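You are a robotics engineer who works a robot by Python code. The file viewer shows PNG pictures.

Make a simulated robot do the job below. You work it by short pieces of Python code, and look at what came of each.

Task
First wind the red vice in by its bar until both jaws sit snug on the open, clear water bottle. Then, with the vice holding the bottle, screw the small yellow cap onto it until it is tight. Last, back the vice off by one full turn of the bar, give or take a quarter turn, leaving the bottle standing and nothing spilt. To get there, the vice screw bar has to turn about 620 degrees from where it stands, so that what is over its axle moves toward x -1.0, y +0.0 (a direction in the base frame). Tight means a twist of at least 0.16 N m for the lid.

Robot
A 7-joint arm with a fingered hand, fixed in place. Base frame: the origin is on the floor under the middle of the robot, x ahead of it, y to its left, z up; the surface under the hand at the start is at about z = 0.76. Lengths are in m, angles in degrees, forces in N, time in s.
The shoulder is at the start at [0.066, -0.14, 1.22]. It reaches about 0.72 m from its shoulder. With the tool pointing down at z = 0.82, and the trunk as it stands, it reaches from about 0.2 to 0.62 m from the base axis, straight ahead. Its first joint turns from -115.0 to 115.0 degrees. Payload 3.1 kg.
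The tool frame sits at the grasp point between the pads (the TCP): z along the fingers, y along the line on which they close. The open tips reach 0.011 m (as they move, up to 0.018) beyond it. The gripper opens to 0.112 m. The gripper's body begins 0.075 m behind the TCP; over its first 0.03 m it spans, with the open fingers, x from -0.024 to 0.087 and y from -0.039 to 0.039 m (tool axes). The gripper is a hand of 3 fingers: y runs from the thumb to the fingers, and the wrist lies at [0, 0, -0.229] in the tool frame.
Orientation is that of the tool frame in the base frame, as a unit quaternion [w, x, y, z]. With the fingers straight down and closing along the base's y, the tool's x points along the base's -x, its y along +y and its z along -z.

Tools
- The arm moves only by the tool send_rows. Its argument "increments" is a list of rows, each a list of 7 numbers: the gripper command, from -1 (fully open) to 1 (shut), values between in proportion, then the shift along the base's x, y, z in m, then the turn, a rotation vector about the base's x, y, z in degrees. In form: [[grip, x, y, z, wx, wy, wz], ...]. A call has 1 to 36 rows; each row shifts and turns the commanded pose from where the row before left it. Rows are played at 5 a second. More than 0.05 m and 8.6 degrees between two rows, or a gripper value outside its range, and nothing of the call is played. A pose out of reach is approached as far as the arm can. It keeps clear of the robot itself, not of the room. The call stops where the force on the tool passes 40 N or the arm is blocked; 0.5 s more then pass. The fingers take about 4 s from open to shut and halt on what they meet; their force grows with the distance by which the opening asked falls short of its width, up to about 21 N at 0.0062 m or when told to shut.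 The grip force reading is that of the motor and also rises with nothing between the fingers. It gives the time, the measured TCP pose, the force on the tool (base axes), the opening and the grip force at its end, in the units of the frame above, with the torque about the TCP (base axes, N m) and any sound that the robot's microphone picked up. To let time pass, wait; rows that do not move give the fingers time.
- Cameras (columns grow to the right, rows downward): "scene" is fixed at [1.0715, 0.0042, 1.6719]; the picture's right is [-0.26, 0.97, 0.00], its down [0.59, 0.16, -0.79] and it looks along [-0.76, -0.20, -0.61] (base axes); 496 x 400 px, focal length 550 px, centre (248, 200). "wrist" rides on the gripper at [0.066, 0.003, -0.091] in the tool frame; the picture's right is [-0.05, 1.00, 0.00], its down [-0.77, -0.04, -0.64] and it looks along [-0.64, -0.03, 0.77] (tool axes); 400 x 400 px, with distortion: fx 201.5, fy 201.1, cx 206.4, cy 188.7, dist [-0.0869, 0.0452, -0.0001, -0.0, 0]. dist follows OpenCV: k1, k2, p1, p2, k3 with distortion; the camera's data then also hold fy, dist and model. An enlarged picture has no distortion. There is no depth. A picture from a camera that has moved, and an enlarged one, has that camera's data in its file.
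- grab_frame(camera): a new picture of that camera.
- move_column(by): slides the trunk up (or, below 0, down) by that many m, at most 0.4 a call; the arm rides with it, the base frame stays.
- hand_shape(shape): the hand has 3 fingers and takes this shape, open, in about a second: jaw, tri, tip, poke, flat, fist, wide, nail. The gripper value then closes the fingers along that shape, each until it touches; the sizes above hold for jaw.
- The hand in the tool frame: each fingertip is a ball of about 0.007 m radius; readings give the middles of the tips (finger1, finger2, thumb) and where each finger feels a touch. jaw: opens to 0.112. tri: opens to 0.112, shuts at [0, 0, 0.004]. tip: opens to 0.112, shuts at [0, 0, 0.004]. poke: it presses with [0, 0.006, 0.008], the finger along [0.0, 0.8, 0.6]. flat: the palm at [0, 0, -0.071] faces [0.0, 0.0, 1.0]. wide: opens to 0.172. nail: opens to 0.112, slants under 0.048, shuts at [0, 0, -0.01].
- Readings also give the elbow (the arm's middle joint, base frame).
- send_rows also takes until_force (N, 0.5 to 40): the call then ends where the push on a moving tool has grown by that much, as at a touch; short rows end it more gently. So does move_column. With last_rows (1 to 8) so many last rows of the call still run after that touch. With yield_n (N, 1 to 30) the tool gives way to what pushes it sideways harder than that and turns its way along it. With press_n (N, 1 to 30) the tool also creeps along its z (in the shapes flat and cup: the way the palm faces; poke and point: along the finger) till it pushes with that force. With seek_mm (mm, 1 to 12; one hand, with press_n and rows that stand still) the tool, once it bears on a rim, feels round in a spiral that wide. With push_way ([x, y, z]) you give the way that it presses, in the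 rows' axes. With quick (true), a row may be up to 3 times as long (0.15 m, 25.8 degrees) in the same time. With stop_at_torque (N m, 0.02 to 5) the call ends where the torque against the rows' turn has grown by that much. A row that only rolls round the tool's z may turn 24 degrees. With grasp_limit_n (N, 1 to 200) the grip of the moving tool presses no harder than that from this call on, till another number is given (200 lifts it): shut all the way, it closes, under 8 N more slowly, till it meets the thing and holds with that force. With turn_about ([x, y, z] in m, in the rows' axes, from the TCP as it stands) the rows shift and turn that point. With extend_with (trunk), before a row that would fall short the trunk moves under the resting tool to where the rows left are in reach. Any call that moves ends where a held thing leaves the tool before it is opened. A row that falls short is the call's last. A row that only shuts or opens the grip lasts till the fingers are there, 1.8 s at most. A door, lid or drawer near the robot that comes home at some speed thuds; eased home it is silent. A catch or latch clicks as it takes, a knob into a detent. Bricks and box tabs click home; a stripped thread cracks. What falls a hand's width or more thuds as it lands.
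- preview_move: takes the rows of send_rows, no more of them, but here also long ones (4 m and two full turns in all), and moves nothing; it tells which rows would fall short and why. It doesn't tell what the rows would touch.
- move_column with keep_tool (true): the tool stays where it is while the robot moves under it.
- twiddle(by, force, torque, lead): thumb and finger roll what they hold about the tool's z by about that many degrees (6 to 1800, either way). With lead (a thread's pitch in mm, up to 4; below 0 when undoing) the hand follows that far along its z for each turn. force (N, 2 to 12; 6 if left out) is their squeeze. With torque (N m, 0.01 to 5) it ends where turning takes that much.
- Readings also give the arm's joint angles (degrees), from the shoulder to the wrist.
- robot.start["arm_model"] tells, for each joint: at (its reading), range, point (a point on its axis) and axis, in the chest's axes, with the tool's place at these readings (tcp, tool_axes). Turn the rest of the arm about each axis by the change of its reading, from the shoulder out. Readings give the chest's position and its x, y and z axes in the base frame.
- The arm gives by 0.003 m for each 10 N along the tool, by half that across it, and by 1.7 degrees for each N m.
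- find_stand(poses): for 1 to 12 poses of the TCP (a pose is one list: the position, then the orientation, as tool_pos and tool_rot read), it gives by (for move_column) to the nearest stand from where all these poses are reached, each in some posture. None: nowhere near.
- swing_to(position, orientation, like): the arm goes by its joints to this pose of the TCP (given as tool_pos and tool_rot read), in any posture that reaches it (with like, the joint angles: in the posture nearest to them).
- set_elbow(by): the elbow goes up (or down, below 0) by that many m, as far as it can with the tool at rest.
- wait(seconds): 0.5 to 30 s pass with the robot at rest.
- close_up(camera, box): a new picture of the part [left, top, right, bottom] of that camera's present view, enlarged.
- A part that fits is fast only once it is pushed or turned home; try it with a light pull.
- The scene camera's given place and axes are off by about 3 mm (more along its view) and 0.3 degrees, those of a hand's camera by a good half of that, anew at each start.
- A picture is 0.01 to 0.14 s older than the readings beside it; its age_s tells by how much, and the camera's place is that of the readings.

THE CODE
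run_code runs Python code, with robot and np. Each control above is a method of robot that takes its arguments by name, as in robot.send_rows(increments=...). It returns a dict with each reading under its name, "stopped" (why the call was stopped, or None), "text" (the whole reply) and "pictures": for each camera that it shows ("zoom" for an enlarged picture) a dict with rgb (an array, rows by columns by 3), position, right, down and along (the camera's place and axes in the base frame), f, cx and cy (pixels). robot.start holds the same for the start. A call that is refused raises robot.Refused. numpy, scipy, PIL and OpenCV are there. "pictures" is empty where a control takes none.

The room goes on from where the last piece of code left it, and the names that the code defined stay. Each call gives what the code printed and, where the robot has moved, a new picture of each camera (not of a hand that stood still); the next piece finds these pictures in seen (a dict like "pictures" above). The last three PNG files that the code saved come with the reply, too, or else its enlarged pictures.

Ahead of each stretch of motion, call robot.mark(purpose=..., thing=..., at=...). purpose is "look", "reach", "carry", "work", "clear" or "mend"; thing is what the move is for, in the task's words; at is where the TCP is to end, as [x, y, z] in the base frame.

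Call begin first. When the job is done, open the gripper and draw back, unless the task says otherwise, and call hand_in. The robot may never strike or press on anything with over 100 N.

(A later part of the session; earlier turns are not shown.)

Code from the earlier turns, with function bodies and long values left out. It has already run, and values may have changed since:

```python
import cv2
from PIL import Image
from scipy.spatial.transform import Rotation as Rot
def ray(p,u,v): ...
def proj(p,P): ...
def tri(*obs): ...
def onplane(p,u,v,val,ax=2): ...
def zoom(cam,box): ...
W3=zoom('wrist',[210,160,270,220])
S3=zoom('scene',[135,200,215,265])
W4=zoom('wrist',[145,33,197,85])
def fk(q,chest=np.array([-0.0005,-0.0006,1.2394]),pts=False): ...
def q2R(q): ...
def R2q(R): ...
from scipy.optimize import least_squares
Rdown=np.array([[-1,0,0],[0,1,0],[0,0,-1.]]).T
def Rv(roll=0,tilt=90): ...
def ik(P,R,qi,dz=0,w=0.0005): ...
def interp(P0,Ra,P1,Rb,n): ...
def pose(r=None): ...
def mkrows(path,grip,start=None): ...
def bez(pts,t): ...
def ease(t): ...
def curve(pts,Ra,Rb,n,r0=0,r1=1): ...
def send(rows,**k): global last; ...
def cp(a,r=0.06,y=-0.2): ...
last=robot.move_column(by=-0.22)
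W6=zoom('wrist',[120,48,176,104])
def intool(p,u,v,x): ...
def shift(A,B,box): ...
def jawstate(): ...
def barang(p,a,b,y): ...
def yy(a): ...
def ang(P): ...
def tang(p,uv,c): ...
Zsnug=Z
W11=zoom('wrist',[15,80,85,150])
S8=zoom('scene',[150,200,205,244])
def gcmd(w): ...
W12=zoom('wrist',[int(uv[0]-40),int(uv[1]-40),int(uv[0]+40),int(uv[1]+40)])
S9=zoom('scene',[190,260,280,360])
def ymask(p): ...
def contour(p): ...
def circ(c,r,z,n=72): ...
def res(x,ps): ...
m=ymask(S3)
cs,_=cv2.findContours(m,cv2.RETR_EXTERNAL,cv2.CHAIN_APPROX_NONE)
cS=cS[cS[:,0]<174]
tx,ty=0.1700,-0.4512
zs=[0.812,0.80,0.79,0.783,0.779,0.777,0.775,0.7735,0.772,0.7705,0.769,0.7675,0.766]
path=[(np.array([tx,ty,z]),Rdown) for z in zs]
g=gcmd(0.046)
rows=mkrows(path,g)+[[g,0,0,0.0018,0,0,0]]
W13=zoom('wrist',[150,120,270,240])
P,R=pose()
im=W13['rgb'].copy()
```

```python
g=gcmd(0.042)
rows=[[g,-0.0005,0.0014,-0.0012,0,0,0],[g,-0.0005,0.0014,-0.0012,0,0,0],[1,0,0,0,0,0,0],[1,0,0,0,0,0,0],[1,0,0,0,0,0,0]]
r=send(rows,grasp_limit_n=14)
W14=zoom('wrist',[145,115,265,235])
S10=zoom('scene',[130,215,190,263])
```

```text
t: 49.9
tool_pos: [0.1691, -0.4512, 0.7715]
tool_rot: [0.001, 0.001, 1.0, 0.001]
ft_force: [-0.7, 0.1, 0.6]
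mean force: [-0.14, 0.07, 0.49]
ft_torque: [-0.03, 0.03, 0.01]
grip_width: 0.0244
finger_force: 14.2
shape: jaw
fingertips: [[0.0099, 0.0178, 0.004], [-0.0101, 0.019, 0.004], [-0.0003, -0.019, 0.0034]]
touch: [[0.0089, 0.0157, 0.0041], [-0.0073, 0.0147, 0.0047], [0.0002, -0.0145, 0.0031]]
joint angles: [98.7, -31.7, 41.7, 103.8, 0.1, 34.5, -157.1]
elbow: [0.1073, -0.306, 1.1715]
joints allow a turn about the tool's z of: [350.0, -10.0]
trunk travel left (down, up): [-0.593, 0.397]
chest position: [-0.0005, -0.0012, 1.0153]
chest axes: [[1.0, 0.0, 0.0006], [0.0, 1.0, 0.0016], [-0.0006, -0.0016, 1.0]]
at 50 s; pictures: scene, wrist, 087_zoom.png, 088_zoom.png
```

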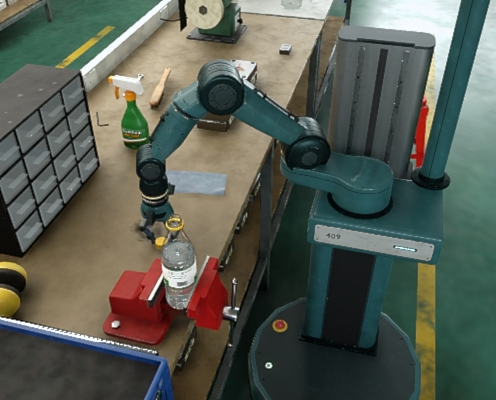

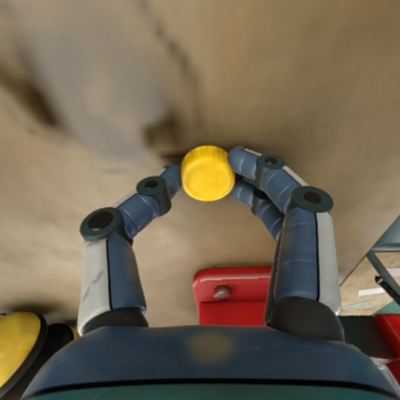

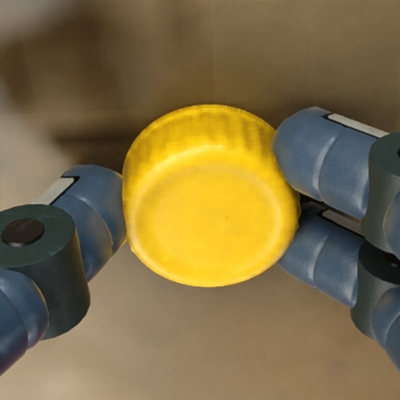

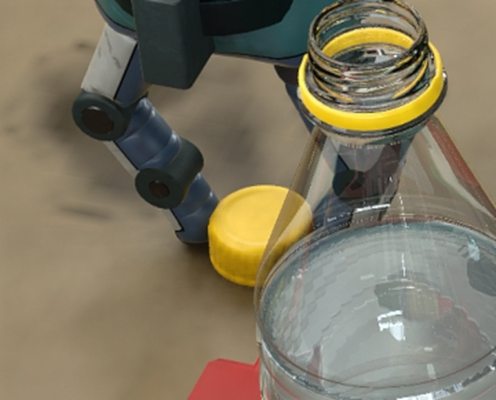

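```python
P,R=pose()
def tipcentre(r=None):
    T=np.array((r or last)['fingertips'])[:,:2]
    c=np.linalg.solve(2*(T[1:]-T[0]),(T[1:]**2).sum(1)-(T[0]**2).sum());return c,np.linalg.norm(T[0]-c)
print('tip circle',tipcentre())
s=least_squares(lambda x:res([x[0],x[1],0.7605,x[2],x[3]],[(W14,contour(W14))]),[0.168,-0.449,0.775,0.015],diff_step=1e-4,x_scale=1e-3,loss='cauchy',f_scale=0.2)
print(s.x,R.T@(np.array([s.x[0],s.x[1],0.7605])-P))
W3s=dict(W3);W3s['position']=W3['position']+np.array([0,-0.0042,0])
print('mouth',tri((W3s,223,284),(S8,221,171)))
print('flange',tri((W3s,215,248),(S8,225,231),(W11,220,210)),tri((W3s,215,248),(W11,220,210)))
def Ryaw(a): return Rdown@Rot.from_euler('z',a,degrees=True).as_matrix()
hov=np.array([0.367,-0.319,1.075])
path=[(P+[0,0,0.005],Rdown),(P+[0,0,0.016],Rdown)]
P1=path[-1][0]
path+=curve([P1,P1+[0,0,0.16],[0.21,-0.42,1.11],[0.335,-0.34,1.11],hov],Rdown,Ryaw(-25),22,0.2,1)
rows=mkrows(path,1)
print(np.abs(np.array(rows)).max(0))
for Pp,Rp in path[1::2]: print(Pp)
print(robot.preview_move(increments=rows)['text'])
```

```text
tip circle (array([-0.0011,  0.001 ]), np.float64(0.020064385588312233))
[ 0.1691 -0.4503  0.7767  0.0145] [0.     0.0009 0.011 ]
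mouth (array([ 0.3679, -0.3187,  1.0374]), [0.0011, 0.0011])
flange (array([ 0.3699, -0.3185,  1.0219]), [0.0015, 0.0015, 0.0012]) (array([ 0.3704, -0.317 ,  1.0201]), [0.0003, 0.0003])
[1.     0.0162 0.0107 0.0277 0.1146 0.1146 1.7732]
[ 0.1691 -0.4512  0.7875]
[ 0.1699 -0.4506  0.824 ]
[ 0.1739 -0.4477  0.8723]
[ 0.1833 -0.441   0.927 ]
[ 0.1998 -0.4295  0.9811]
[ 0.2239 -0.4131  1.028 ]
[ 0.2538 -0.3931  1.0627]
[ 0.2862 -0.3717  1.0832]
[ 0.3167 -0.3517  1.0908]
[ 0.3413 -0.3357  1.0889]
[ 0.358  -0.3249  1.0822]
[ 0.367 -0.319  1.075]
every row is in reach
fingertips at the last pose, as now bent (base frame): [[0.351, -0.305, 1.071], [0.369, -0.296, 1.071], [0.376, -0.335, 1.072]]
at 50 s; pictures: scene, wrist
```

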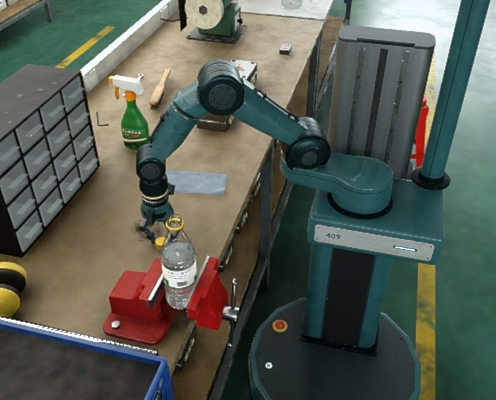

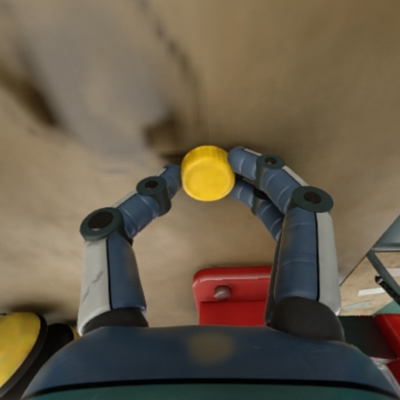

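```python
robot.mark(purpose='carry',thing='small yellow cap',at=[0.369,-0.319,1.045])
r=send(rows)
W15=zoom('wrist',[145,95,265,215])
S11=zoom('scene',[145,185,207,235])
```

```text
t: 55.6
tool_pos: [0.3686, -0.317, 1.074]
tool_rot: [-0.004, -0.217, 0.976, 0.001]
ft_force: [0.3, 0.8, 0.7]
ft_torque: [0.03, 0.01, 0.01]
grip_width: 0.0243
finger_force: 14.2
shape: jaw
fingertips: [[0.0099, 0.0178, 0.004], [-0.0101, 0.019, 0.004], [-0.0003, -0.019, 0.0034]]
touch: [[0.0079, 0.0149, 0.0038], [-0.0075, 0.0157, 0.0034], [-0.0002, -0.0129, 0.0031]]
joint angles: [67.6, -31.6, 16.4, 64.1, -0.2, 99.8, -151.2]
elbow: [0.1922, -0.1886, 1.2333]
joints allow a turn about the tool's z of: [340.0, -20.0]
trunk travel left (down, up): [-0.593, 0.397]
chest position: [0.0004, -0.0007, 1.0166]
chest axes: [[1.0, 0.0, -0.0006], [0.0, 1.0, 0.0009], [0.0006, -0.0009, 1.0]]
at 56 s; pictures: scene, wrist, 093_zoom.png, 094_zoom.png
```

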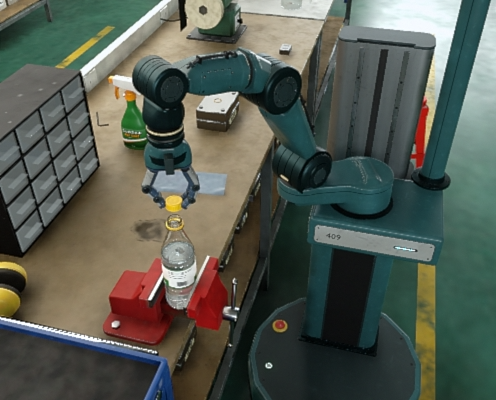

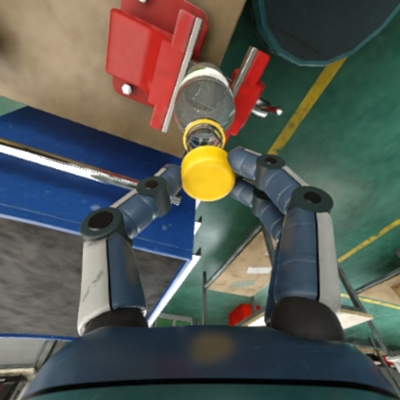

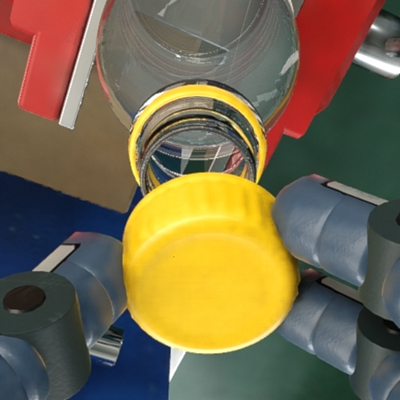

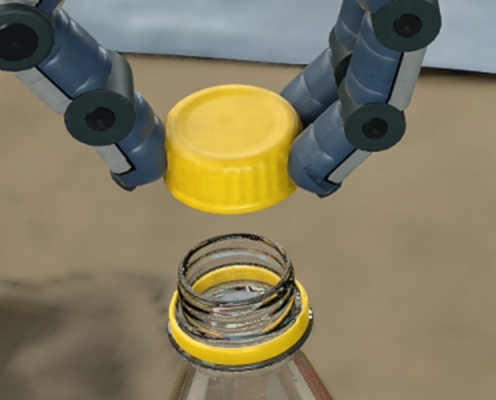

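```python
P,R=pose()
def mcontour(p,box):
    m=ymask(p);mm=np.zeros_like(m);l,t,r_,b=box;mm[t:b,l:r_]=m[t:b,l:r_]
    mm=cv2.morphologyEx(mm,cv2.MORPH_OPEN,cv2.getStructuringElement(cv2.MORPH_ELLIPSE,(21,21)))
    cs,_=cv2.findContours(mm,cv2.RETR_EXTERNAL,cv2.CHAIN_APPROX_NONE);return max(cs,key=cv2.contourArea)[:,0,:].astype(float)
cW=mcontour(W15,(100,165,320,370));cW=cW[~((cW[:,0]>268)&(cW[:,1]<275)&(cW[:,1]>190))]
cS=mcontour(S11,(150,70,320,225));cS=cS[~((cS[:,0]>280)&(cS[:,1]>122)&(cS[:,1]<192))]
sc=least_squares(res,[0.369,-0.317,1.063,1.077,0.015],args=([(W15,cW),(S11,cS)],),diff_step=1e-4,x_scale=1e-3);print('cap',sc.x,np.std(sc.fun), R.T@(sc.x[:3]-P))
def draw(p,curves,k=3):
    im=cv2.resize(p['rgb'],None,fx=k,fy=k,interpolation=cv2.INTER_CUBIC)
    for c in curves:
        for u,v in proj(p,c): cv2.circle(im,(int(round((u+.5)*k-.5)),int(round((v+.5)*k-.5))),1,(255,0,0),-1)
    return im
mW=np.array([(140,178),(143,158),(152,140),(170,125),(198,118),(225,124),(243,139),(253,158),(256,175)],float)
mS=np.array([(178,272),(236,233),(294,270),(236,308),(195,246),(277,244),(195,298),(277,296)],float)
def resc(x,ps):
    out=[]
    for p,c in ps:
        pts=circ(x,x[3],x[2],180);hull=cv2.convexHull(proj(p,pts).astype(np.float32))
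        k=np.linalg.norm(np.array(p['position'])-pts[0])/p['f']*1000
        out+=[cv2.pointPolygonTest(hull,(float(u),float(v)),True)*k for u,v in c]
    return np.array(out)
sm=least_squares(resc,[0.369,-0.318,1.036,0.0128],args=([(W15,mW),(S11,mS)],),diff_step=1e-4,x_scale=1e-3);print('mouth',sm.x,np.std(sm.fun))
cur=[circ(sc.x,sc.x[4],sc.x[2]),circ(sc.x,sc.x[4]-0.0015,sc.x[3]),circ(sm.x,sm.x[3],sm.x[2])]
Image.fromarray(draw(W15,cur)[200:1100,250:1000]).save('a.png');Image.fromarray(draw(S11,cur)[200:1150,350:1100]).save('b.png')
```

```text
cap [ 0.3701 -0.3145  1.0674  1.0686  0.0171] 2.3685447795388814 [-0.0024  0.0016  0.0066]
mouth [ 0.3684 -0.3184  1.0381  0.0128] 0.702853820587849
at 56 s; pictures: a.png, b.png
```

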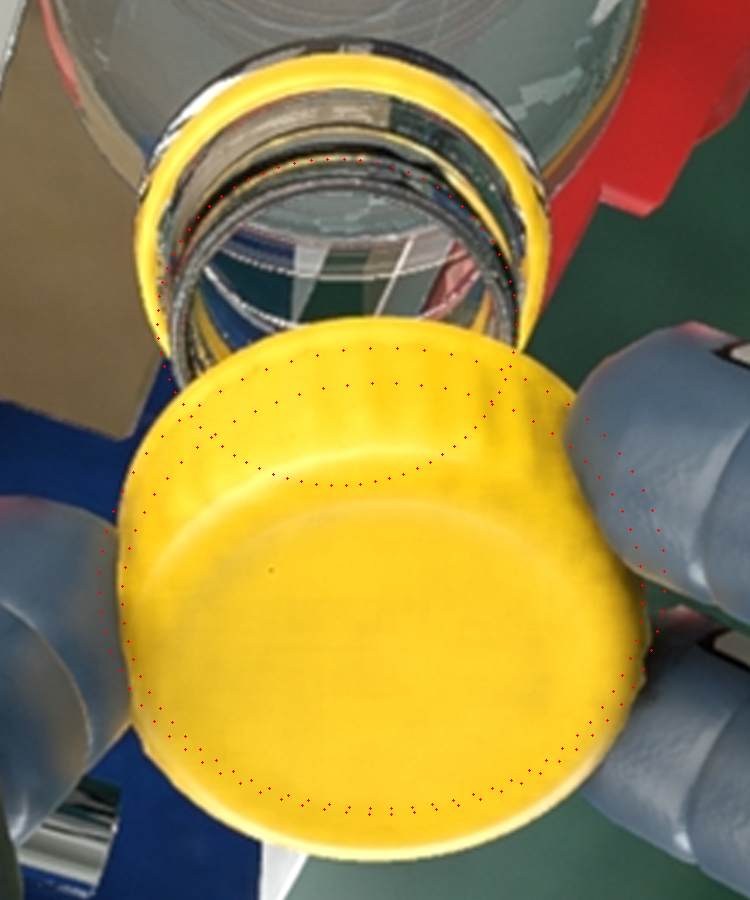

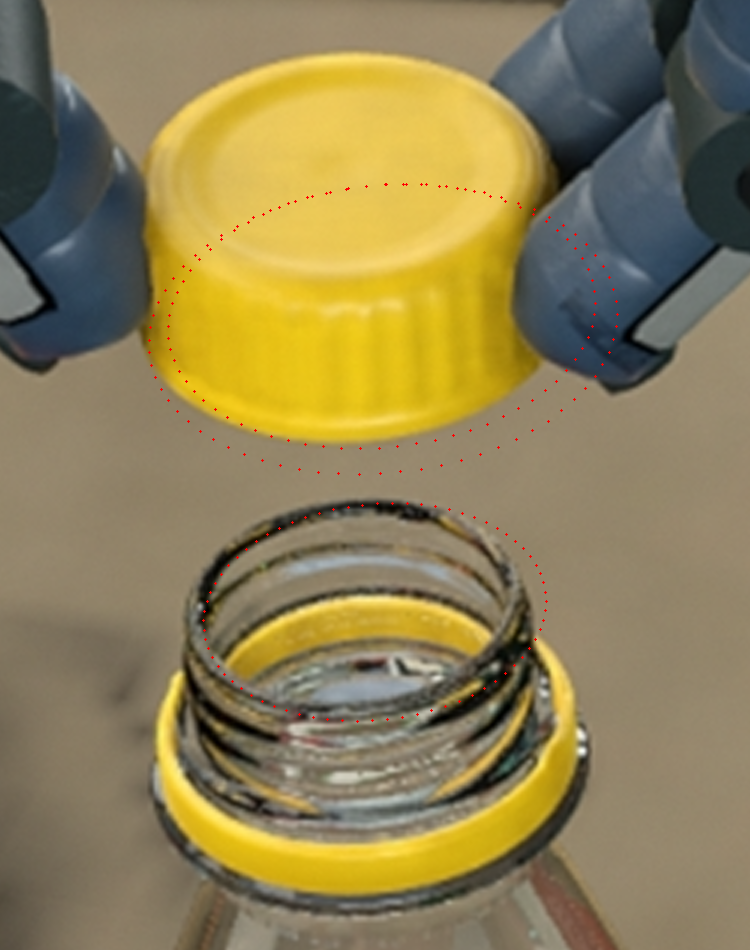

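```python
def up(pts,ox,oy,k=3): return np.array([((u+ox+.5)/k-.5,(v+oy+.5)/k-.5) for u,v in pts])
cS=up([(355,53),(280,62),(200,102),(150,160),(143,200),(143,335),(175,385),(250,427),(340,440),(440,426),(520,384),(440,60),(500,90),(548,145)],350,200)
mS=up([(186,625),(205,573),(260,528),(320,506),(380,499),(440,508),(495,540),(530,595),(512,650),(460,690),(400,712),(335,718),(270,708),(210,675)],350,200)
mW=up([(175,375),(171,330),(184,277),(215,230),(270,190),(340,175),(410,186),(470,222),(505,275),(519,335)],250,200)
def off(p,a,b):
    q=dict(p);q['position']=p['position']+a*p['right']+b*p['down'];return q
for zb in (P[2]-0.0105,P[2]-0.009):
    s1=least_squares(lambda x:res([x[0],x[1],zb,x[2],x[3]],[(W15,cW)]),[0.369,-0.317,1.077,0.015],diff_step=1e-4,x_scale=1e-3,loss='soft_l1',f_scale=0.2)
    cx=np.array([s1.x[0],s1.x[1],zb,s1.x[2],s1.x[3]]);print('cap',cx,np.std(s1.fun),R.T@(cx[:3]-P))
    s2=least_squares(lambda x:res(cx,[(off(S11,x[0]-1,x[1]-1),np.repeat(cS,6,0))]),[1,1],diff_step=1e-4,x_scale=1e-3);print('scene off',s2.x-1,np.std(s2.fun))
    S11c=off(S11,*(s2.x-1))
    sm=least_squares(resc,[0.369,-0.318,1.036,0.0128],args=([(W15,mW),(S11c,mS)],),diff_step=1e-4,x_scale=1e-3);print('mouth',sm.x,np.std(sm.fun),'delta',sm.x[:3]-cx[:3])
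cur=[circ(cx,cx[4],cx[2]),circ(cx,cx[4]-0.0015,cx[3]),circ(sm.x,sm.x[3],sm.x[2])]
Image.fromarray(draw(W15,cur)[200:1100,250:1000]).save('a.png');Image.fromarray(draw(S11c,cur)[200:1150,350:1100]).save('b.png')
print(R)
```

```text
cap [ 0.3685 -0.3156  1.0635  1.0761  0.0152] 0.2590861815723631 [-0.0005  0.0013  0.0105]
scene off [0.0017 0.0034] 0.28018989011133605
mouth [ 0.3703 -0.3171  1.0356  0.0128] 0.1576259964277554 delta [ 0.0019 -0.0015 -0.0279]
cap [ 0.3676 -0.316   1.065   1.0775  0.015 ] 0.25521346047977156 [0.0005 0.0013 0.009 ]
scene off [0.0017 0.0017] 0.2889965360974946
mouth [ 0.3696 -0.3173  1.0372  0.0127] 0.16634160922754682 delta [ 0.0021 -0.0013 -0.0278]
[[-0.9058 -0.4237 -0.0082]
 [-0.4237  0.9058  0.0002]
 [ 0.0074  0.0037 -1.    ]]
at 56 s; pictures: a.png, b.png
```

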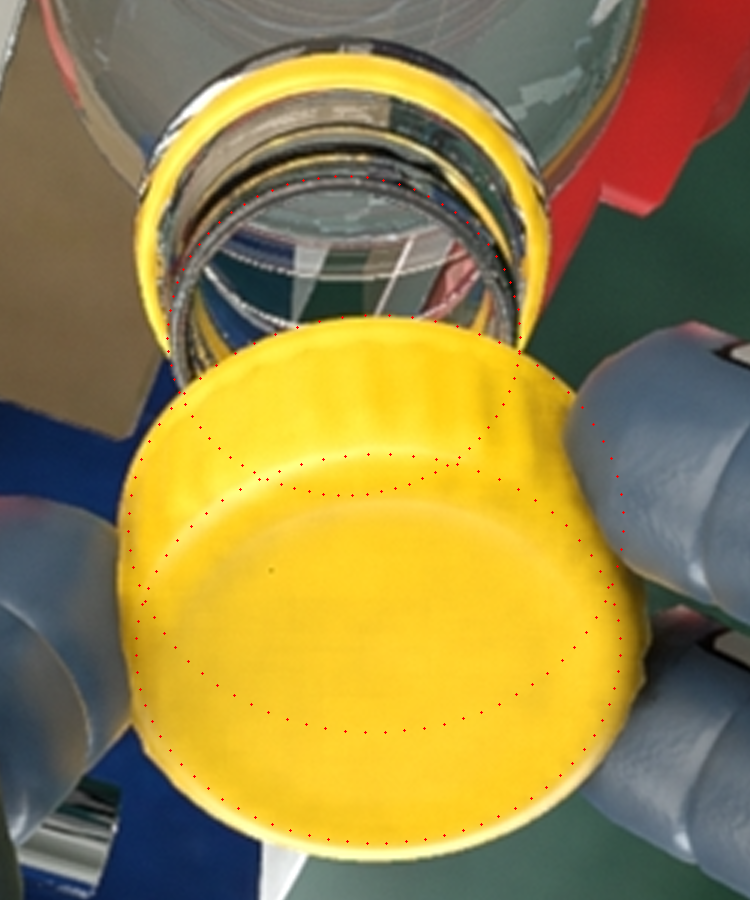

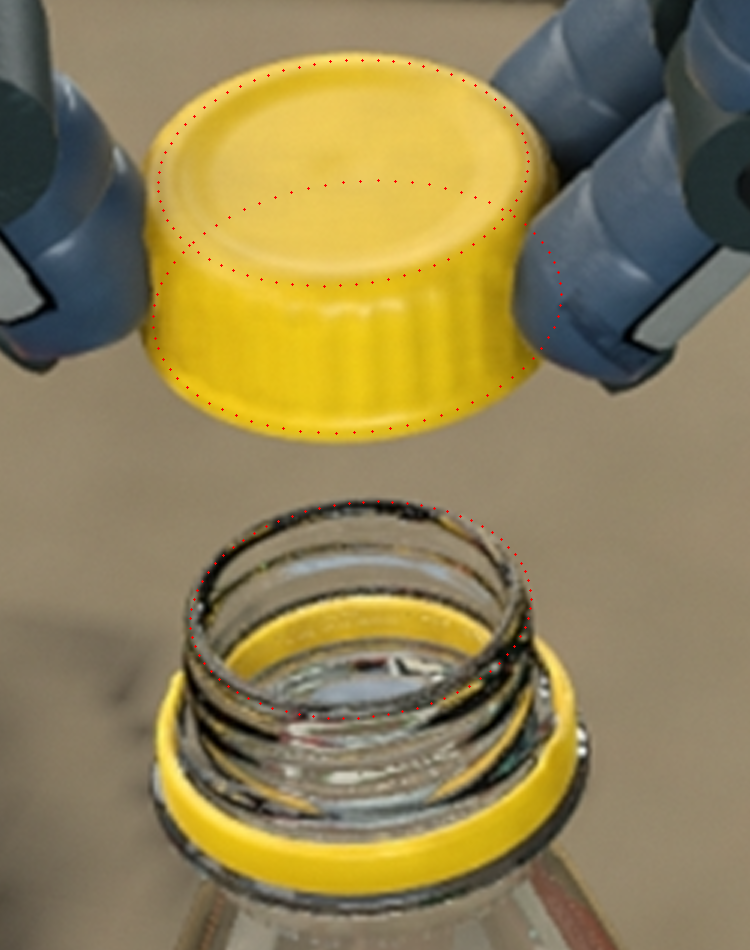

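```python
M=np.array([0.3700,-0.3172,1.0363]);capT=np.array([0.0,0.0013,0.0098])
S11c=off(S11,0.0017,0.0026)
R25=Ryaw(-25)
tgt=M+[0,0,0.003]-R25@capT
P,R=pose()
path=[(P+(tgt-P)*np.array([min(1,1.5*t),min(1,1.5*t),t]),R25) for t in(0.25,0.55,0.8,0.94,1)]
r=send(mkrows(path,1))
P,R=pose();print('cap rim',P+R@capT,'off',P+R@capT-M)
W16=zoom('wrist',[145,95,265,215])
S12=zoom('scene',[145,185,207,235])
cb=P+R@capT
cur=[circ(cb,0.0152,cb[2]),circ(M,0.0128,M[2]),circ(M,0.0165,M[2]-0.0175)]
Image.fromarray(np.hstack([draw(W15,cur[1:])[200:1100,250:1000],draw(W16,cur)[200:1100,250:1000]])).save('a.png');Image.fromarray(draw(off(S12,0.0017,0.0026),cur)[200:1150,350:1100]).save('b.png')
```

```text
t: 57.1
tool_pos: [0.3691, -0.3184, 1.0498]
tool_rot: [0.0, -0.218, 0.976, 0.001]
ft_force: [0.0, 0.4, -0.5]
ft_torque: [0.01, 0.01, 0.03]
grip_width: 0.0243
finger_force: 14.4
shape: jaw
fingertips: [[0.0099, 0.0178, 0.004], [-0.0101, 0.019, 0.004], [-0.0003, -0.019, 0.0034]]
touch: [[0.0078, 0.0147, 0.0037], [-0.0079, 0.0142, 0.0034], [-0.0005, -0.0142, 0.0023]]
joint angles: [69.7, -34.0, 15.4, 71.8, 0.2, 92.8, -150.9]
elbow: [0.187, -0.1849, 1.2324]
joints allow a turn about the tool's z of: [340.0, -20.0]
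trunk travel left (down, up): [-0.593, 0.397]
chest position: [0.0003, -0.0007, 1.0166]
chest axes: [[1.0, 0.0, -0.0005], [0.0, 1.0, 0.0009], [0.0005, -0.0009, 1.0]]
cap rim [ 0.3685 -0.3172  1.04  ] off [-0.0015 -0.      0.0037]
at 57 s; pictures: scene, wrist, a.png, b.png
```

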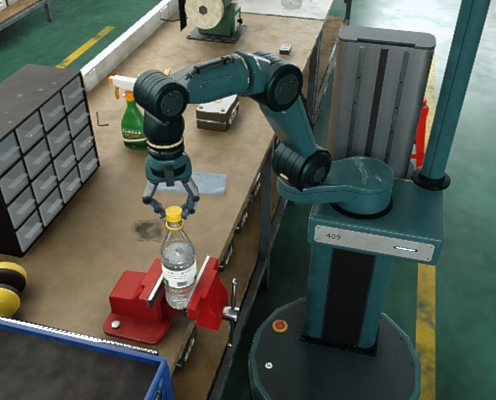

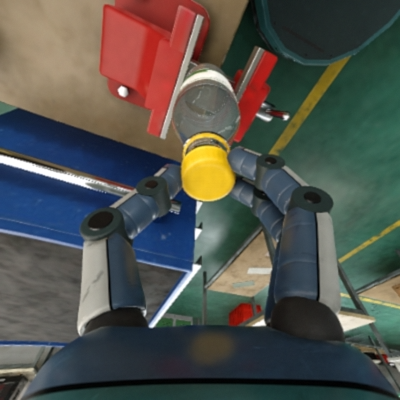

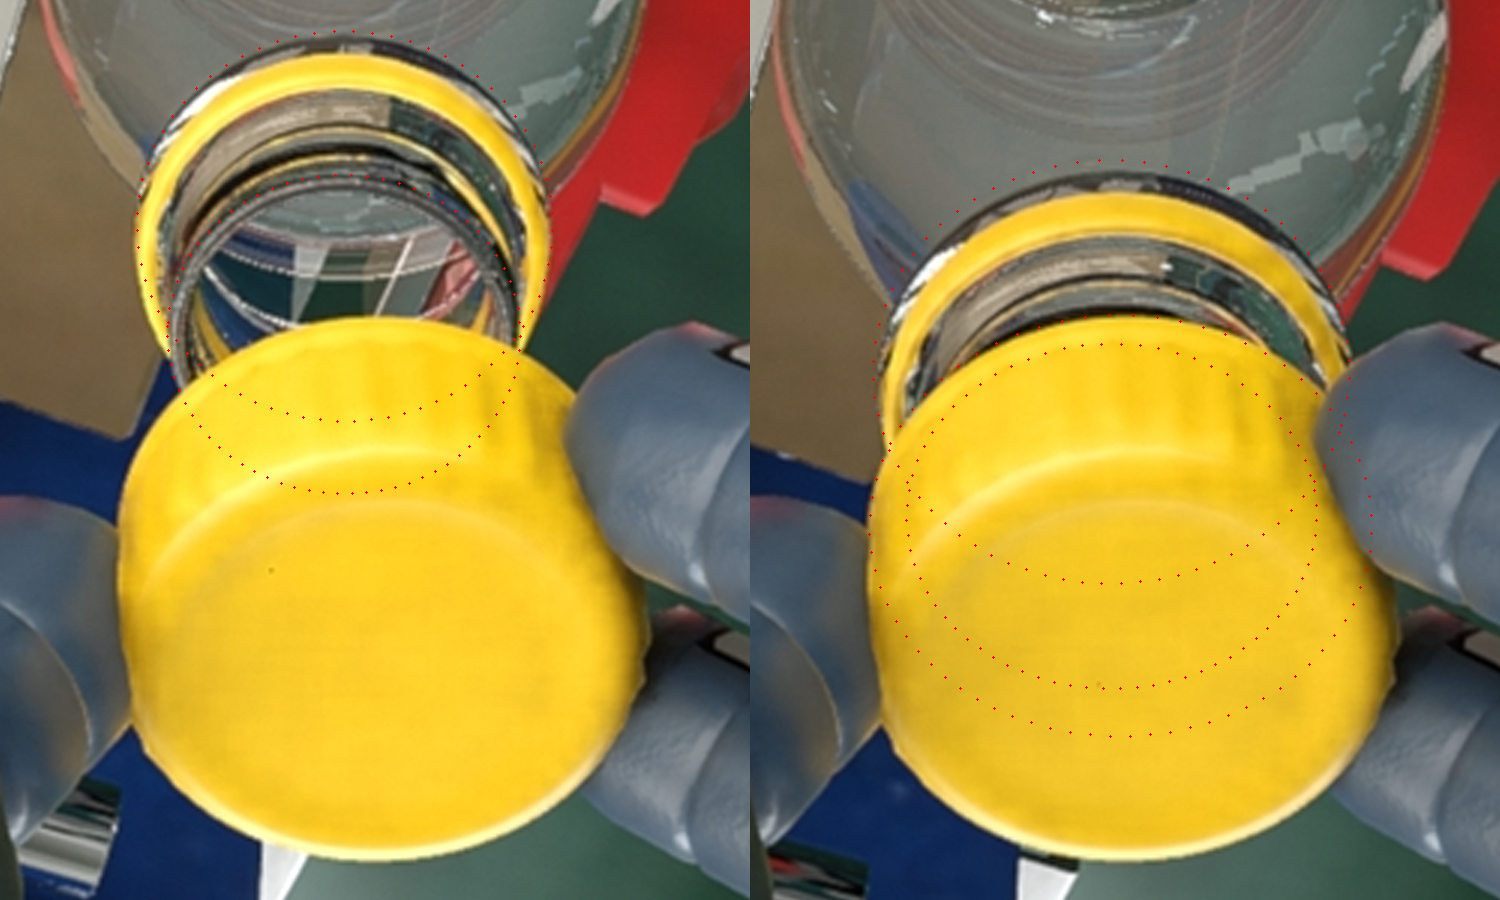

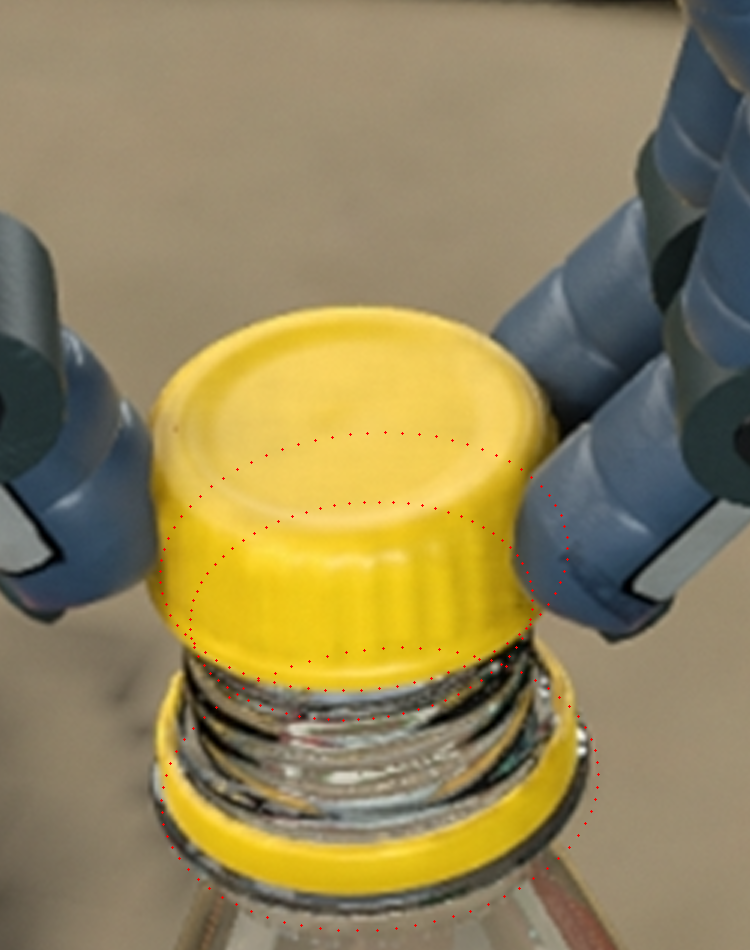

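```python
rows=[[1,0.0009,0.0001,-0.001,0,0,0],[1,0.0004,0.0001,-0.001,0,0,0]]+[[1,0,0,-0.0012,0,0,0]]*11
r=send(rows,until_force=4)
def look():
    P,R=pose();cb=P+R@capT;print('cap rim',cb,'off',cb-M,'yaw',np.degrees(np.arctan2((Rdown.T@R)[1,0],(Rdown.T@R)[0,0])))
    W=zoom('wrist',[145,95,265,215]);S=zoom('scene',[145,192,207,242]);return W,S
W17,S13=look()
```

```text
t: 59.9
tool_pos: [0.3708, -0.3179, 1.0387]
tool_rot: [0.0, -0.218, 0.976, 0.002]
ft_force: [0.0, -0.9, 2.2]
ft_torque: [0.07, -0.01, 0.01]
grip_width: 0.0243
finger_force: 14.2
shape: jaw
fingertips: [[0.0099, 0.0178, 0.004], [-0.0101, 0.019, 0.004], [-0.0003, -0.019, 0.0034]]
touch: [[0.0075, 0.0152, 0.0039], [-0.0086, 0.0148, 0.0041], [0.0005, -0.0138, 0.0024]]
joint angles: [70.1, -34.6, 15.6, 74.2, 0.2, 90.4, -150.7]
elbow: [0.1842, -0.1865, 1.2329]
joints allow a turn about the tool's z of: [340.0, -20.0]
trunk travel left (down, up): [-0.593, 0.397]
chest position: [-0.0, -0.0007, 1.0166]
chest axes: [[1.0, 0.0, -0.0002], [0.0, 1.0, 0.0009], [0.0002, -0.0009, 1.0]]
stopped in row 12: the force on the tool changed by as much as was asked; the commanded pose now lies on the row's line, as far along as the tool got
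cap rim [ 0.3702 -0.3167  1.0289] off [ 0.0002  0.0005 -0.0074] yaw -25.181803719532876
at 60 s; pictures: scene, wrist, 101_zoom.png, 102_zoom.png
```

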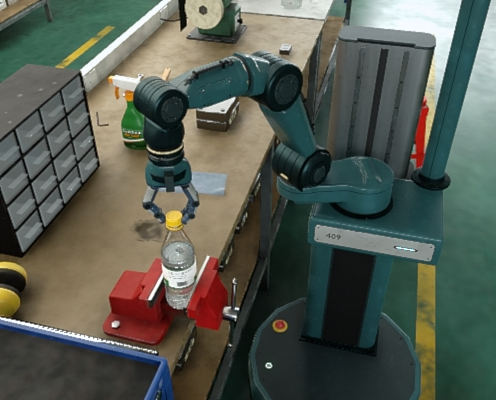

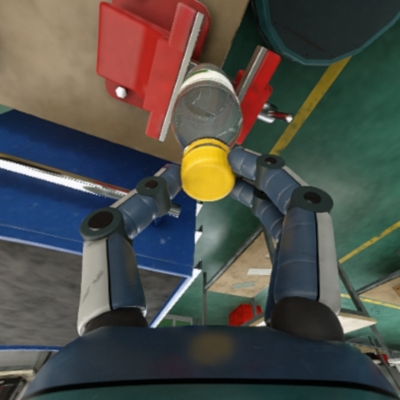

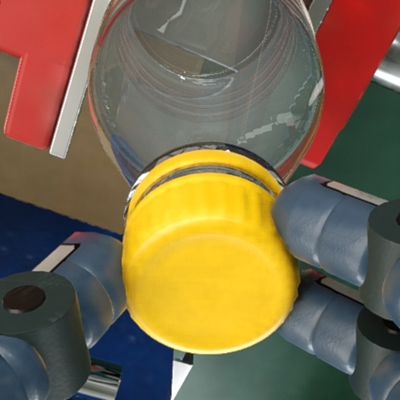

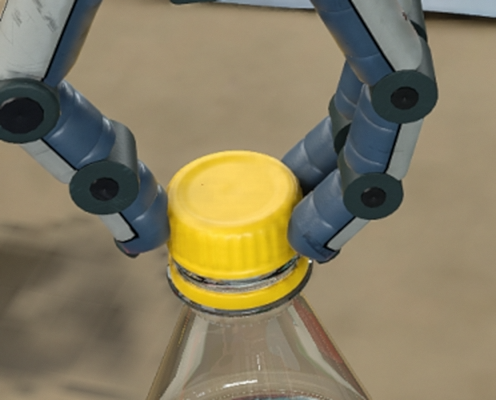

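```python
P,R=pose()
robot.mark(purpose='work',thing='small yellow cap',at=[0.370,-0.317,1.035])
ta=[float(v) for v in R@np.array([-0.0004,0.0012,0])]
rows=[[1,0,0,0,0,0,-6]]+[[1,0,0,0,0,0,-12]]*18
r=send(rows,press_n=4,stop_at_torque=0.2,turn_about=ta)
W17,S13=look();Z=jawstate()
```

```text
t: 64.1
tool_pos: [0.3707, -0.3155, 1.0367]
tool_rot: [0.0, 0.989, -0.15, -0.001]
ft_force: [-0.2, -0.4, 5.1]
ft_torque: [-0.07, 0.04, 0.03]
grip_width: 0.0243
finger_force: 14.5
shape: jaw
fingertips: [[0.0099, 0.0178, 0.004], [-0.0101, 0.019, 0.004], [-0.0003, -0.019, 0.0034]]
touch: [[0.0079, 0.0139, 0.0035], [-0.0077, 0.0154, 0.004], [0.0001, -0.0136, 0.0028]]
joint angles: [39.0, 9.4, 10.6, 81.7, 0.0, 87.8, 58.8]
elbow: [0.2193, -0.145, 1.2446]
joints allow a turn about the tool's z of: [120.0, -240.0]
trunk travel left (down, up): [-0.593, 0.397]
chest position: [0.0003, -0.0003, 1.0166]
chest axes: [[1.0, -0.0001, -0.0005], [0.0001, 1.0, 0.0005], [0.0005, -0.0005, 1.0]]
cap rim [ 0.3703 -0.3167  1.0269] off [ 0.0003  0.0005 -0.0094] yaw -162.7515255487443
jaw (-33.87, -7.17, 0.955) mm -11.63542697092281 bottle (-12.14, -2.14, 0.985) mm -4.170477810067993
at 64 s; pictures: scene, wrist, 105_zoom.png, 106_zoom.png, 107_zoom.png
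```

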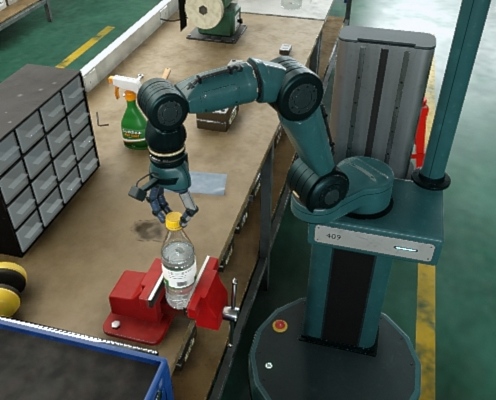

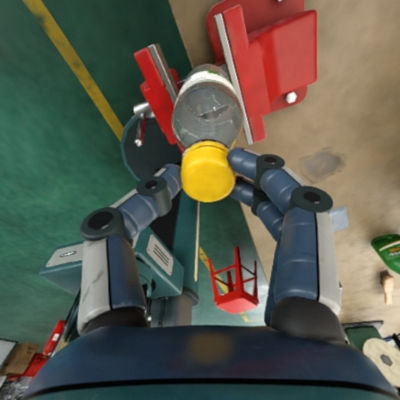

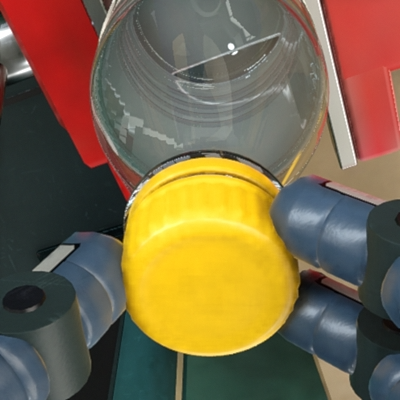

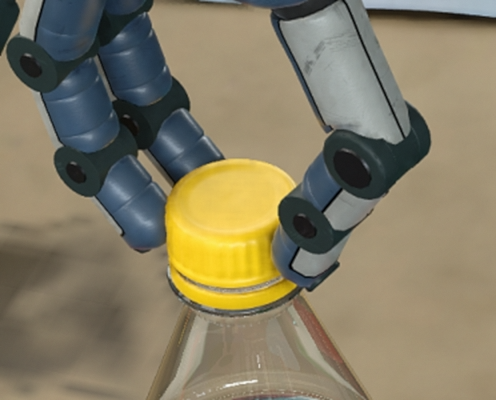

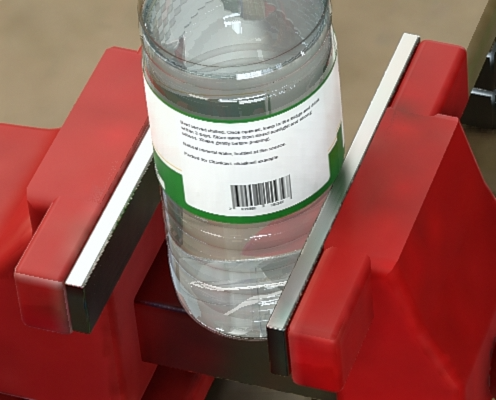

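```python
P,R=pose()
ta=[float(v) for v in R@np.array([-0.0004,0.0012,0])]
rows=[[1,0,0,0,0,0,-6]]*18
r=send(rows,press_n=4,stop_at_torque=0.2,turn_about=ta)
W17,S13=look();Z=jawstate()
```

```text
t: 66.6
tool_pos: [0.3724, -0.3168, 1.0363]
tool_rot: [0.001, 0.86, -0.51, -0.003]
ft_force: [-0.1, -1.4, 0.8]
ft_torque: [-0.04, 0.02, 0.19]
grip_width: 0.0242
finger_force: 14.3
shape: jaw
fingertips: [[0.0099, 0.0178, 0.004], [-0.0101, 0.019, 0.004], [-0.0003, -0.019, 0.0034]]
touch: [[0.0079, 0.0147, 0.0042], [-0.0083, 0.0155, 0.0038], [0.0002, -0.0143, 0.0029]]
joint angles: [32.7, 18.5, 11.9, 79.9, -0.1, 88.5, 100.1]
elbow: [0.2267, -0.1396, 1.2405]
joints allow a turn about the tool's z of: [80.0, -290.0]
trunk travel left (down, up): [-0.593, 0.397]
chest position: [0.0008, -0.0005, 1.0165]
chest axes: [[1.0, 0.0, -0.001], [0.0, 1.0, 0.0006], [0.001, -0.0006, 1.0]]
stopped in row 8: the torque grew by the amount asked; the commanded pose is now the measured one
cap rim [ 0.3712 -0.3174  1.0265] off [ 0.0012 -0.0002 -0.0098] yaw -118.66157944225583
jaw (-33.89, -7.21, 0.955) mm -11.642297609819133 bottle (-12.51, -2.29, 0.943) mm -4.2975846296499665
at 67 s; pictures: scene, wrist, 110_zoom.png, 111_zoom.png, 112_zoom.png
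```

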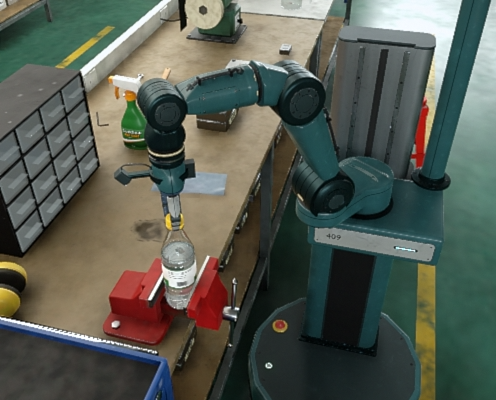

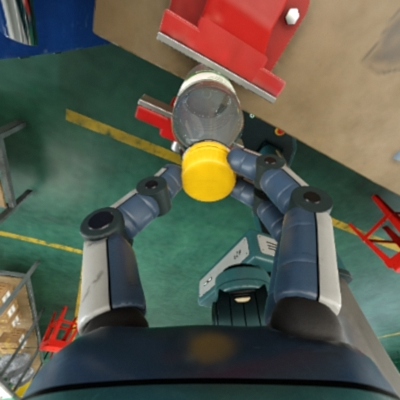

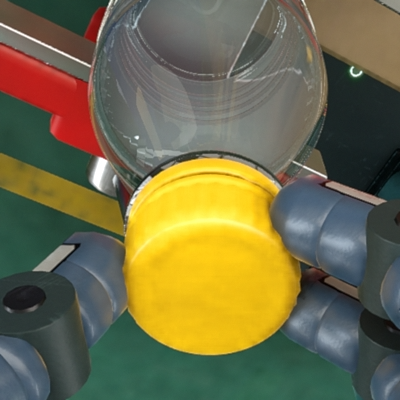

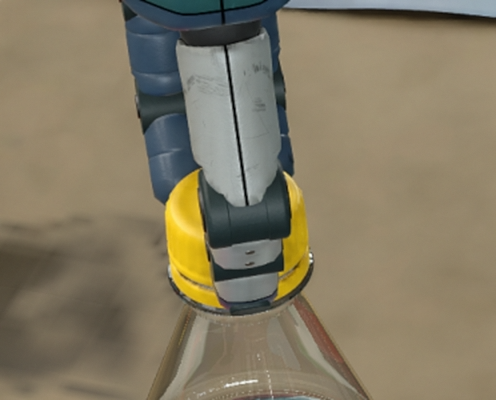

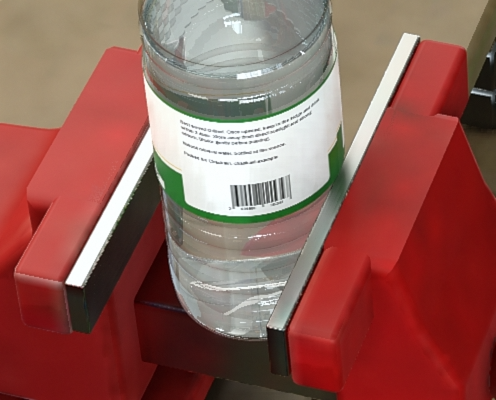

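```python
P,R=pose()
ta=[float(v) for v in R@np.array([-0.0004,0.0012,0])]
rows=[[1,0,0,0,0,0,-1.5]]*6
r=send(rows,press_n=3,stop_at_torque=0.08,turn_about=ta)
W17,S13=look();Z=jawstate()
```

```text
t: 69.0
tool_pos: [0.3715, -0.3162, 1.0357]
tool_rot: [-0.002, 0.818, -0.576, -0.002]
ft_force: [-1.3, -1.2, 2.4]
ft_torque: [-0.02, 0.08, 0.06]
grip_width: 0.0254
finger_force: 14.1
shape: jaw
fingertips: [[0.01, 0.0188, 0.0036], [-0.0101, 0.019, 0.004], [-0.0002, -0.0182, 0.0019]]
touch: [[0.0083, 0.0155, 0.0032], [-0.0085, 0.0144, 0.0036], [0.0001, -0.014, 0.0019]]
joint angles: [31.5, 20.4, 12.1, 79.9, 0.1, 88.3, 108.5]
elbow: [0.2294, -0.1399, 1.2394]
joints allow a turn about the tool's z of: [70.0, -300.0]
trunk travel left (down, up): [-0.593, 0.397]
chest position: [0.0006, -0.0002, 1.0166]
chest axes: [[1.0, 0.0, -0.0008], [0.0, 1.0, 0.0004], [0.0008, -0.0004, 1.0]]
cap rim [ 0.3703 -0.3166  1.0259] off [ 0.0003  0.0006 -0.0104] yaw -109.69707506376064
jaw (-33.91, -7.2, 0.955) mm -11.649168248715455 bottle (-12.06, -3.0, 0.788) mm -4.142995254482702
at 69 s; pictures: scene, wrist, 115_zoom.png, 116_zoom.png, 117_zoom.png
```

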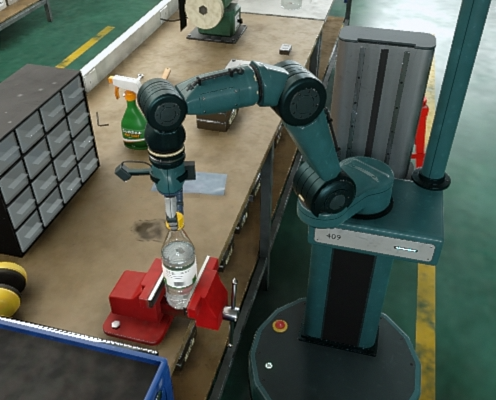

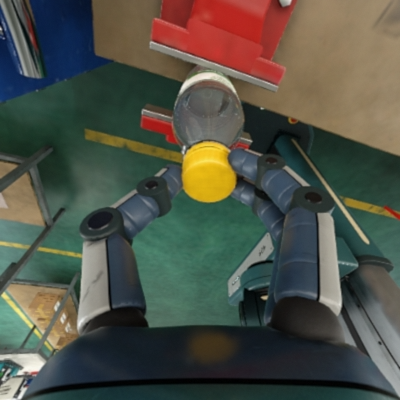

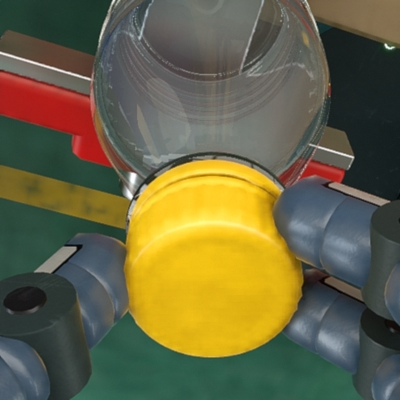

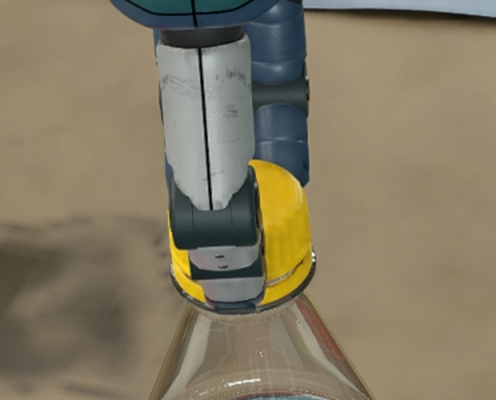

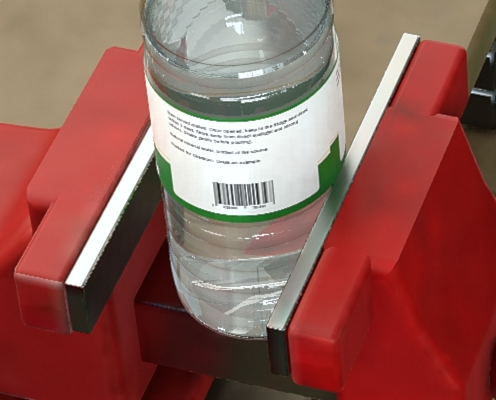

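```python
Znow=Z
print('barcode',shift(Zsnug,Z,(226,176,296,214)),'text',shift(Zsnug,Z,(215,115,290,170)))
print('left edge',shift(Zsnug,Z,(130,20,152,90)),'right edge',shift(Zsnug,Z,(322,5,350,50)),'bottom',shift(Zsnug,Z,(175,300,262,350)))
Image.fromarray(np.hstack([cv2.resize(Zsnug['rgb'][:,110:380],None,fx=2.5,fy=2.5,interpolation=cv2.INTER_CUBIC),cv2.resize(Z['rgb'][:,110:380],None,fx=2.5,fy=2.5,interpolation=cv2.INTER_CUBIC)])).save('a.png')
import glob
fs=sorted(glob.glob('*zoom.png'));print(fs[-12:])
A=np.array(Image.open('110_zoom.png').convert('RGB'));B=np.array(Image.open('115_zoom.png').convert('RGB'));A0=np.array(Image.open('105_zoom.png').convert('RGB'))
Image.fromarray(np.hstack([cv2.resize(x[130:380,100:330],None,fx=2.6,fy=2.6,interpolation=cv2.INTER_CUBIC) for x in(A0,A,B)])).save('b.png')
A=np.array(Image.open('111_zoom.png').convert('RGB'));B=np.array(Image.open('116_zoom.png').convert('RGB'));A0=np.array(Image.open('106_zoom.png').convert('RGB'))
Image.fromarray(np.hstack([cv2.resize(x[130:400,130:360],None,fx=2.6,fy=2.6,interpolation=cv2.INTER_CUBIC) for x in(A0,A,B)])).save('c.png')
```

```text
barcode (-18.06, 0.88, 0.672) text (2.66, -0.94, 0.855)
left edge (1.92, -0.13, 0.914) right edge (1.77, 0.13, 0.914) bottom (0.85, -0.85, 0.991)
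[]
Traceback (most recent call last):
  File "code39", line 8, in <module>
    A=np.array(Image.open('110_zoom.png').convert('RGB'));B=np.array(Image.open('115_zoom.png').convert('RGB'));A0=np.array(Image.open('105_zoom.png').convert('RGB'))
               ~~~~~~~~~~^^^^^^^^^^^^^^^^
FileNotFoundError: [Errno 2] No such file or directory: '110_zoom.png'
at 69 s; pictures: a.png
```

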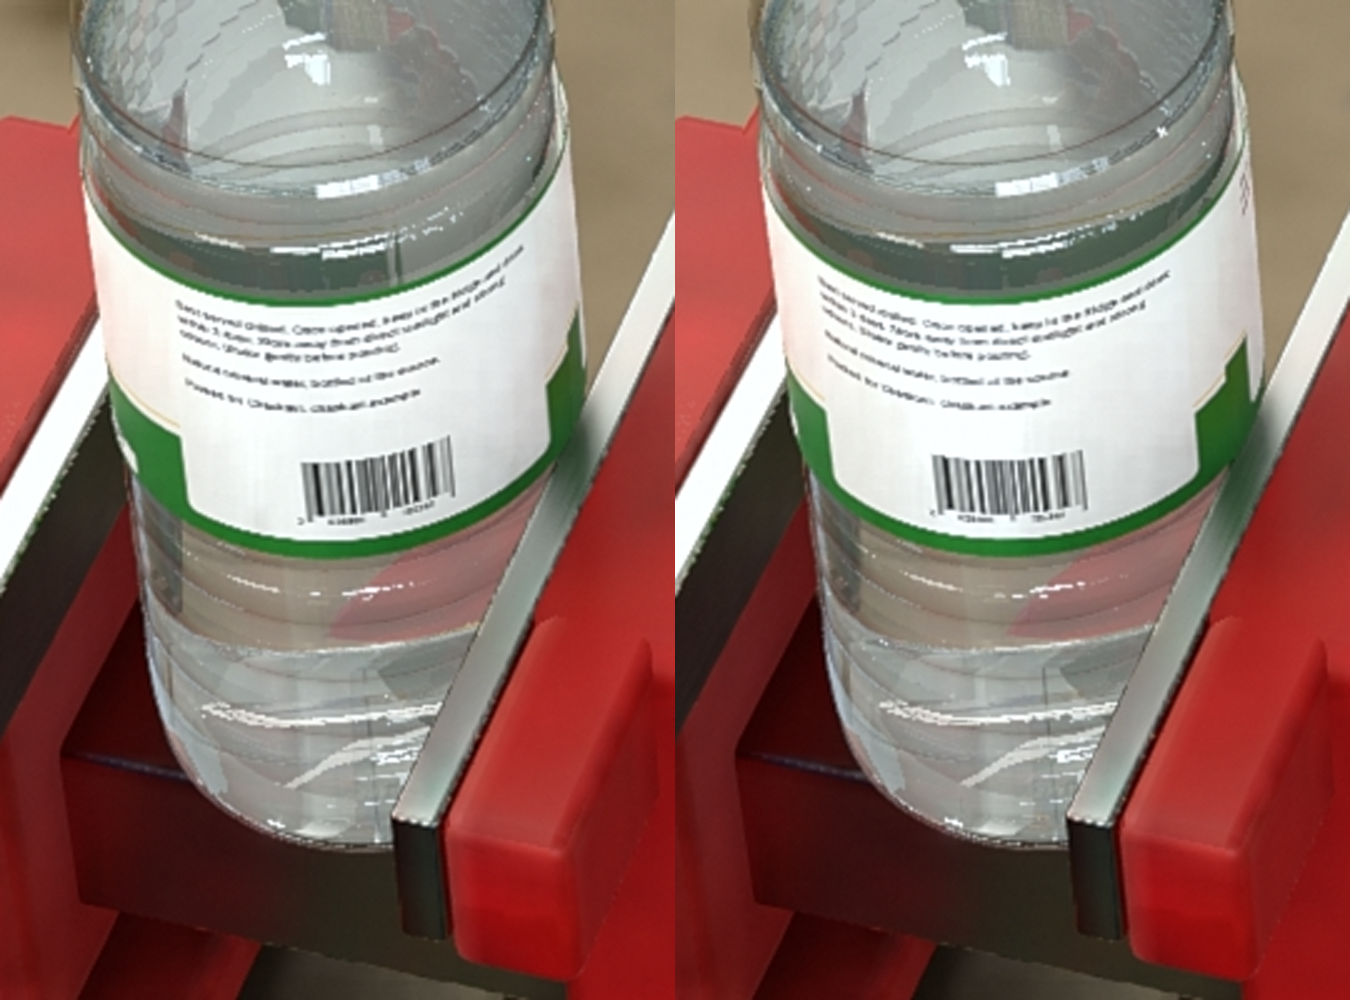

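```python
Wb,Sb,Zb=W17,S13,Z
P,R=pose()
ta=[float(v) for v in R@np.array([-0.0004,0.0015,0])]
rows=[[1,0,0,0,0,0,-1.0]]*12
r=send(rows,stop_at_torque=0.16,turn_about=ta)
W17,S13=look();Z=jawstate()
print('barcode',shift(Zb,Z,(208,176,278,214)))
```

```text
t: 71.8
tool_pos: [0.3715, -0.3166, 1.0358]
tool_rot: [0.001, 0.753, -0.658, -0.003]
ft_force: [-0.4, 0.0, 2.2]
ft_torque: [0.01, 0.05, 0.08]
grip_width: 0.0254
finger_force: 14.2
shape: jaw
fingertips: [[0.0099, 0.0185, 0.004], [-0.0101, 0.019, 0.004], [-0.0002, -0.0182, 0.0019]]
touch: [[0.0076, 0.0143, 0.0036], [-0.0086, 0.0152, 0.0035], [0.0, -0.0139, 0.0018]]
joint angles: [29.8, 22.7, 12.5, 79.3, 0.0, 88.4, 119.6]
elbow: [0.2298, -0.1358, 1.2396]
joints allow a turn about the tool's z of: [60.0, -310.0]
trunk travel left (down, up): [-0.593, 0.397]
chest position: [0.0008, -0.0002, 1.0166]
chest axes: [[1.0, 0.0, -0.0009], [0.0, 1.0, 0.0004], [0.0009, -0.0004, 1.0]]
cap rim [ 0.3702 -0.3168  1.026 ] off [ 0.0002  0.0004 -0.0103] yaw -97.70310943943375
jaw (-33.9, -7.23, 0.955) mm -11.645732929267295 bottle (-13.46, -2.83, 0.626) mm -4.623939977225303
barcode (-21.69, -2.74, 0.547)
at 72 s; pictures: scene, wrist, 120_zoom.png, 121_zoom.png, 122_zoom.png
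```

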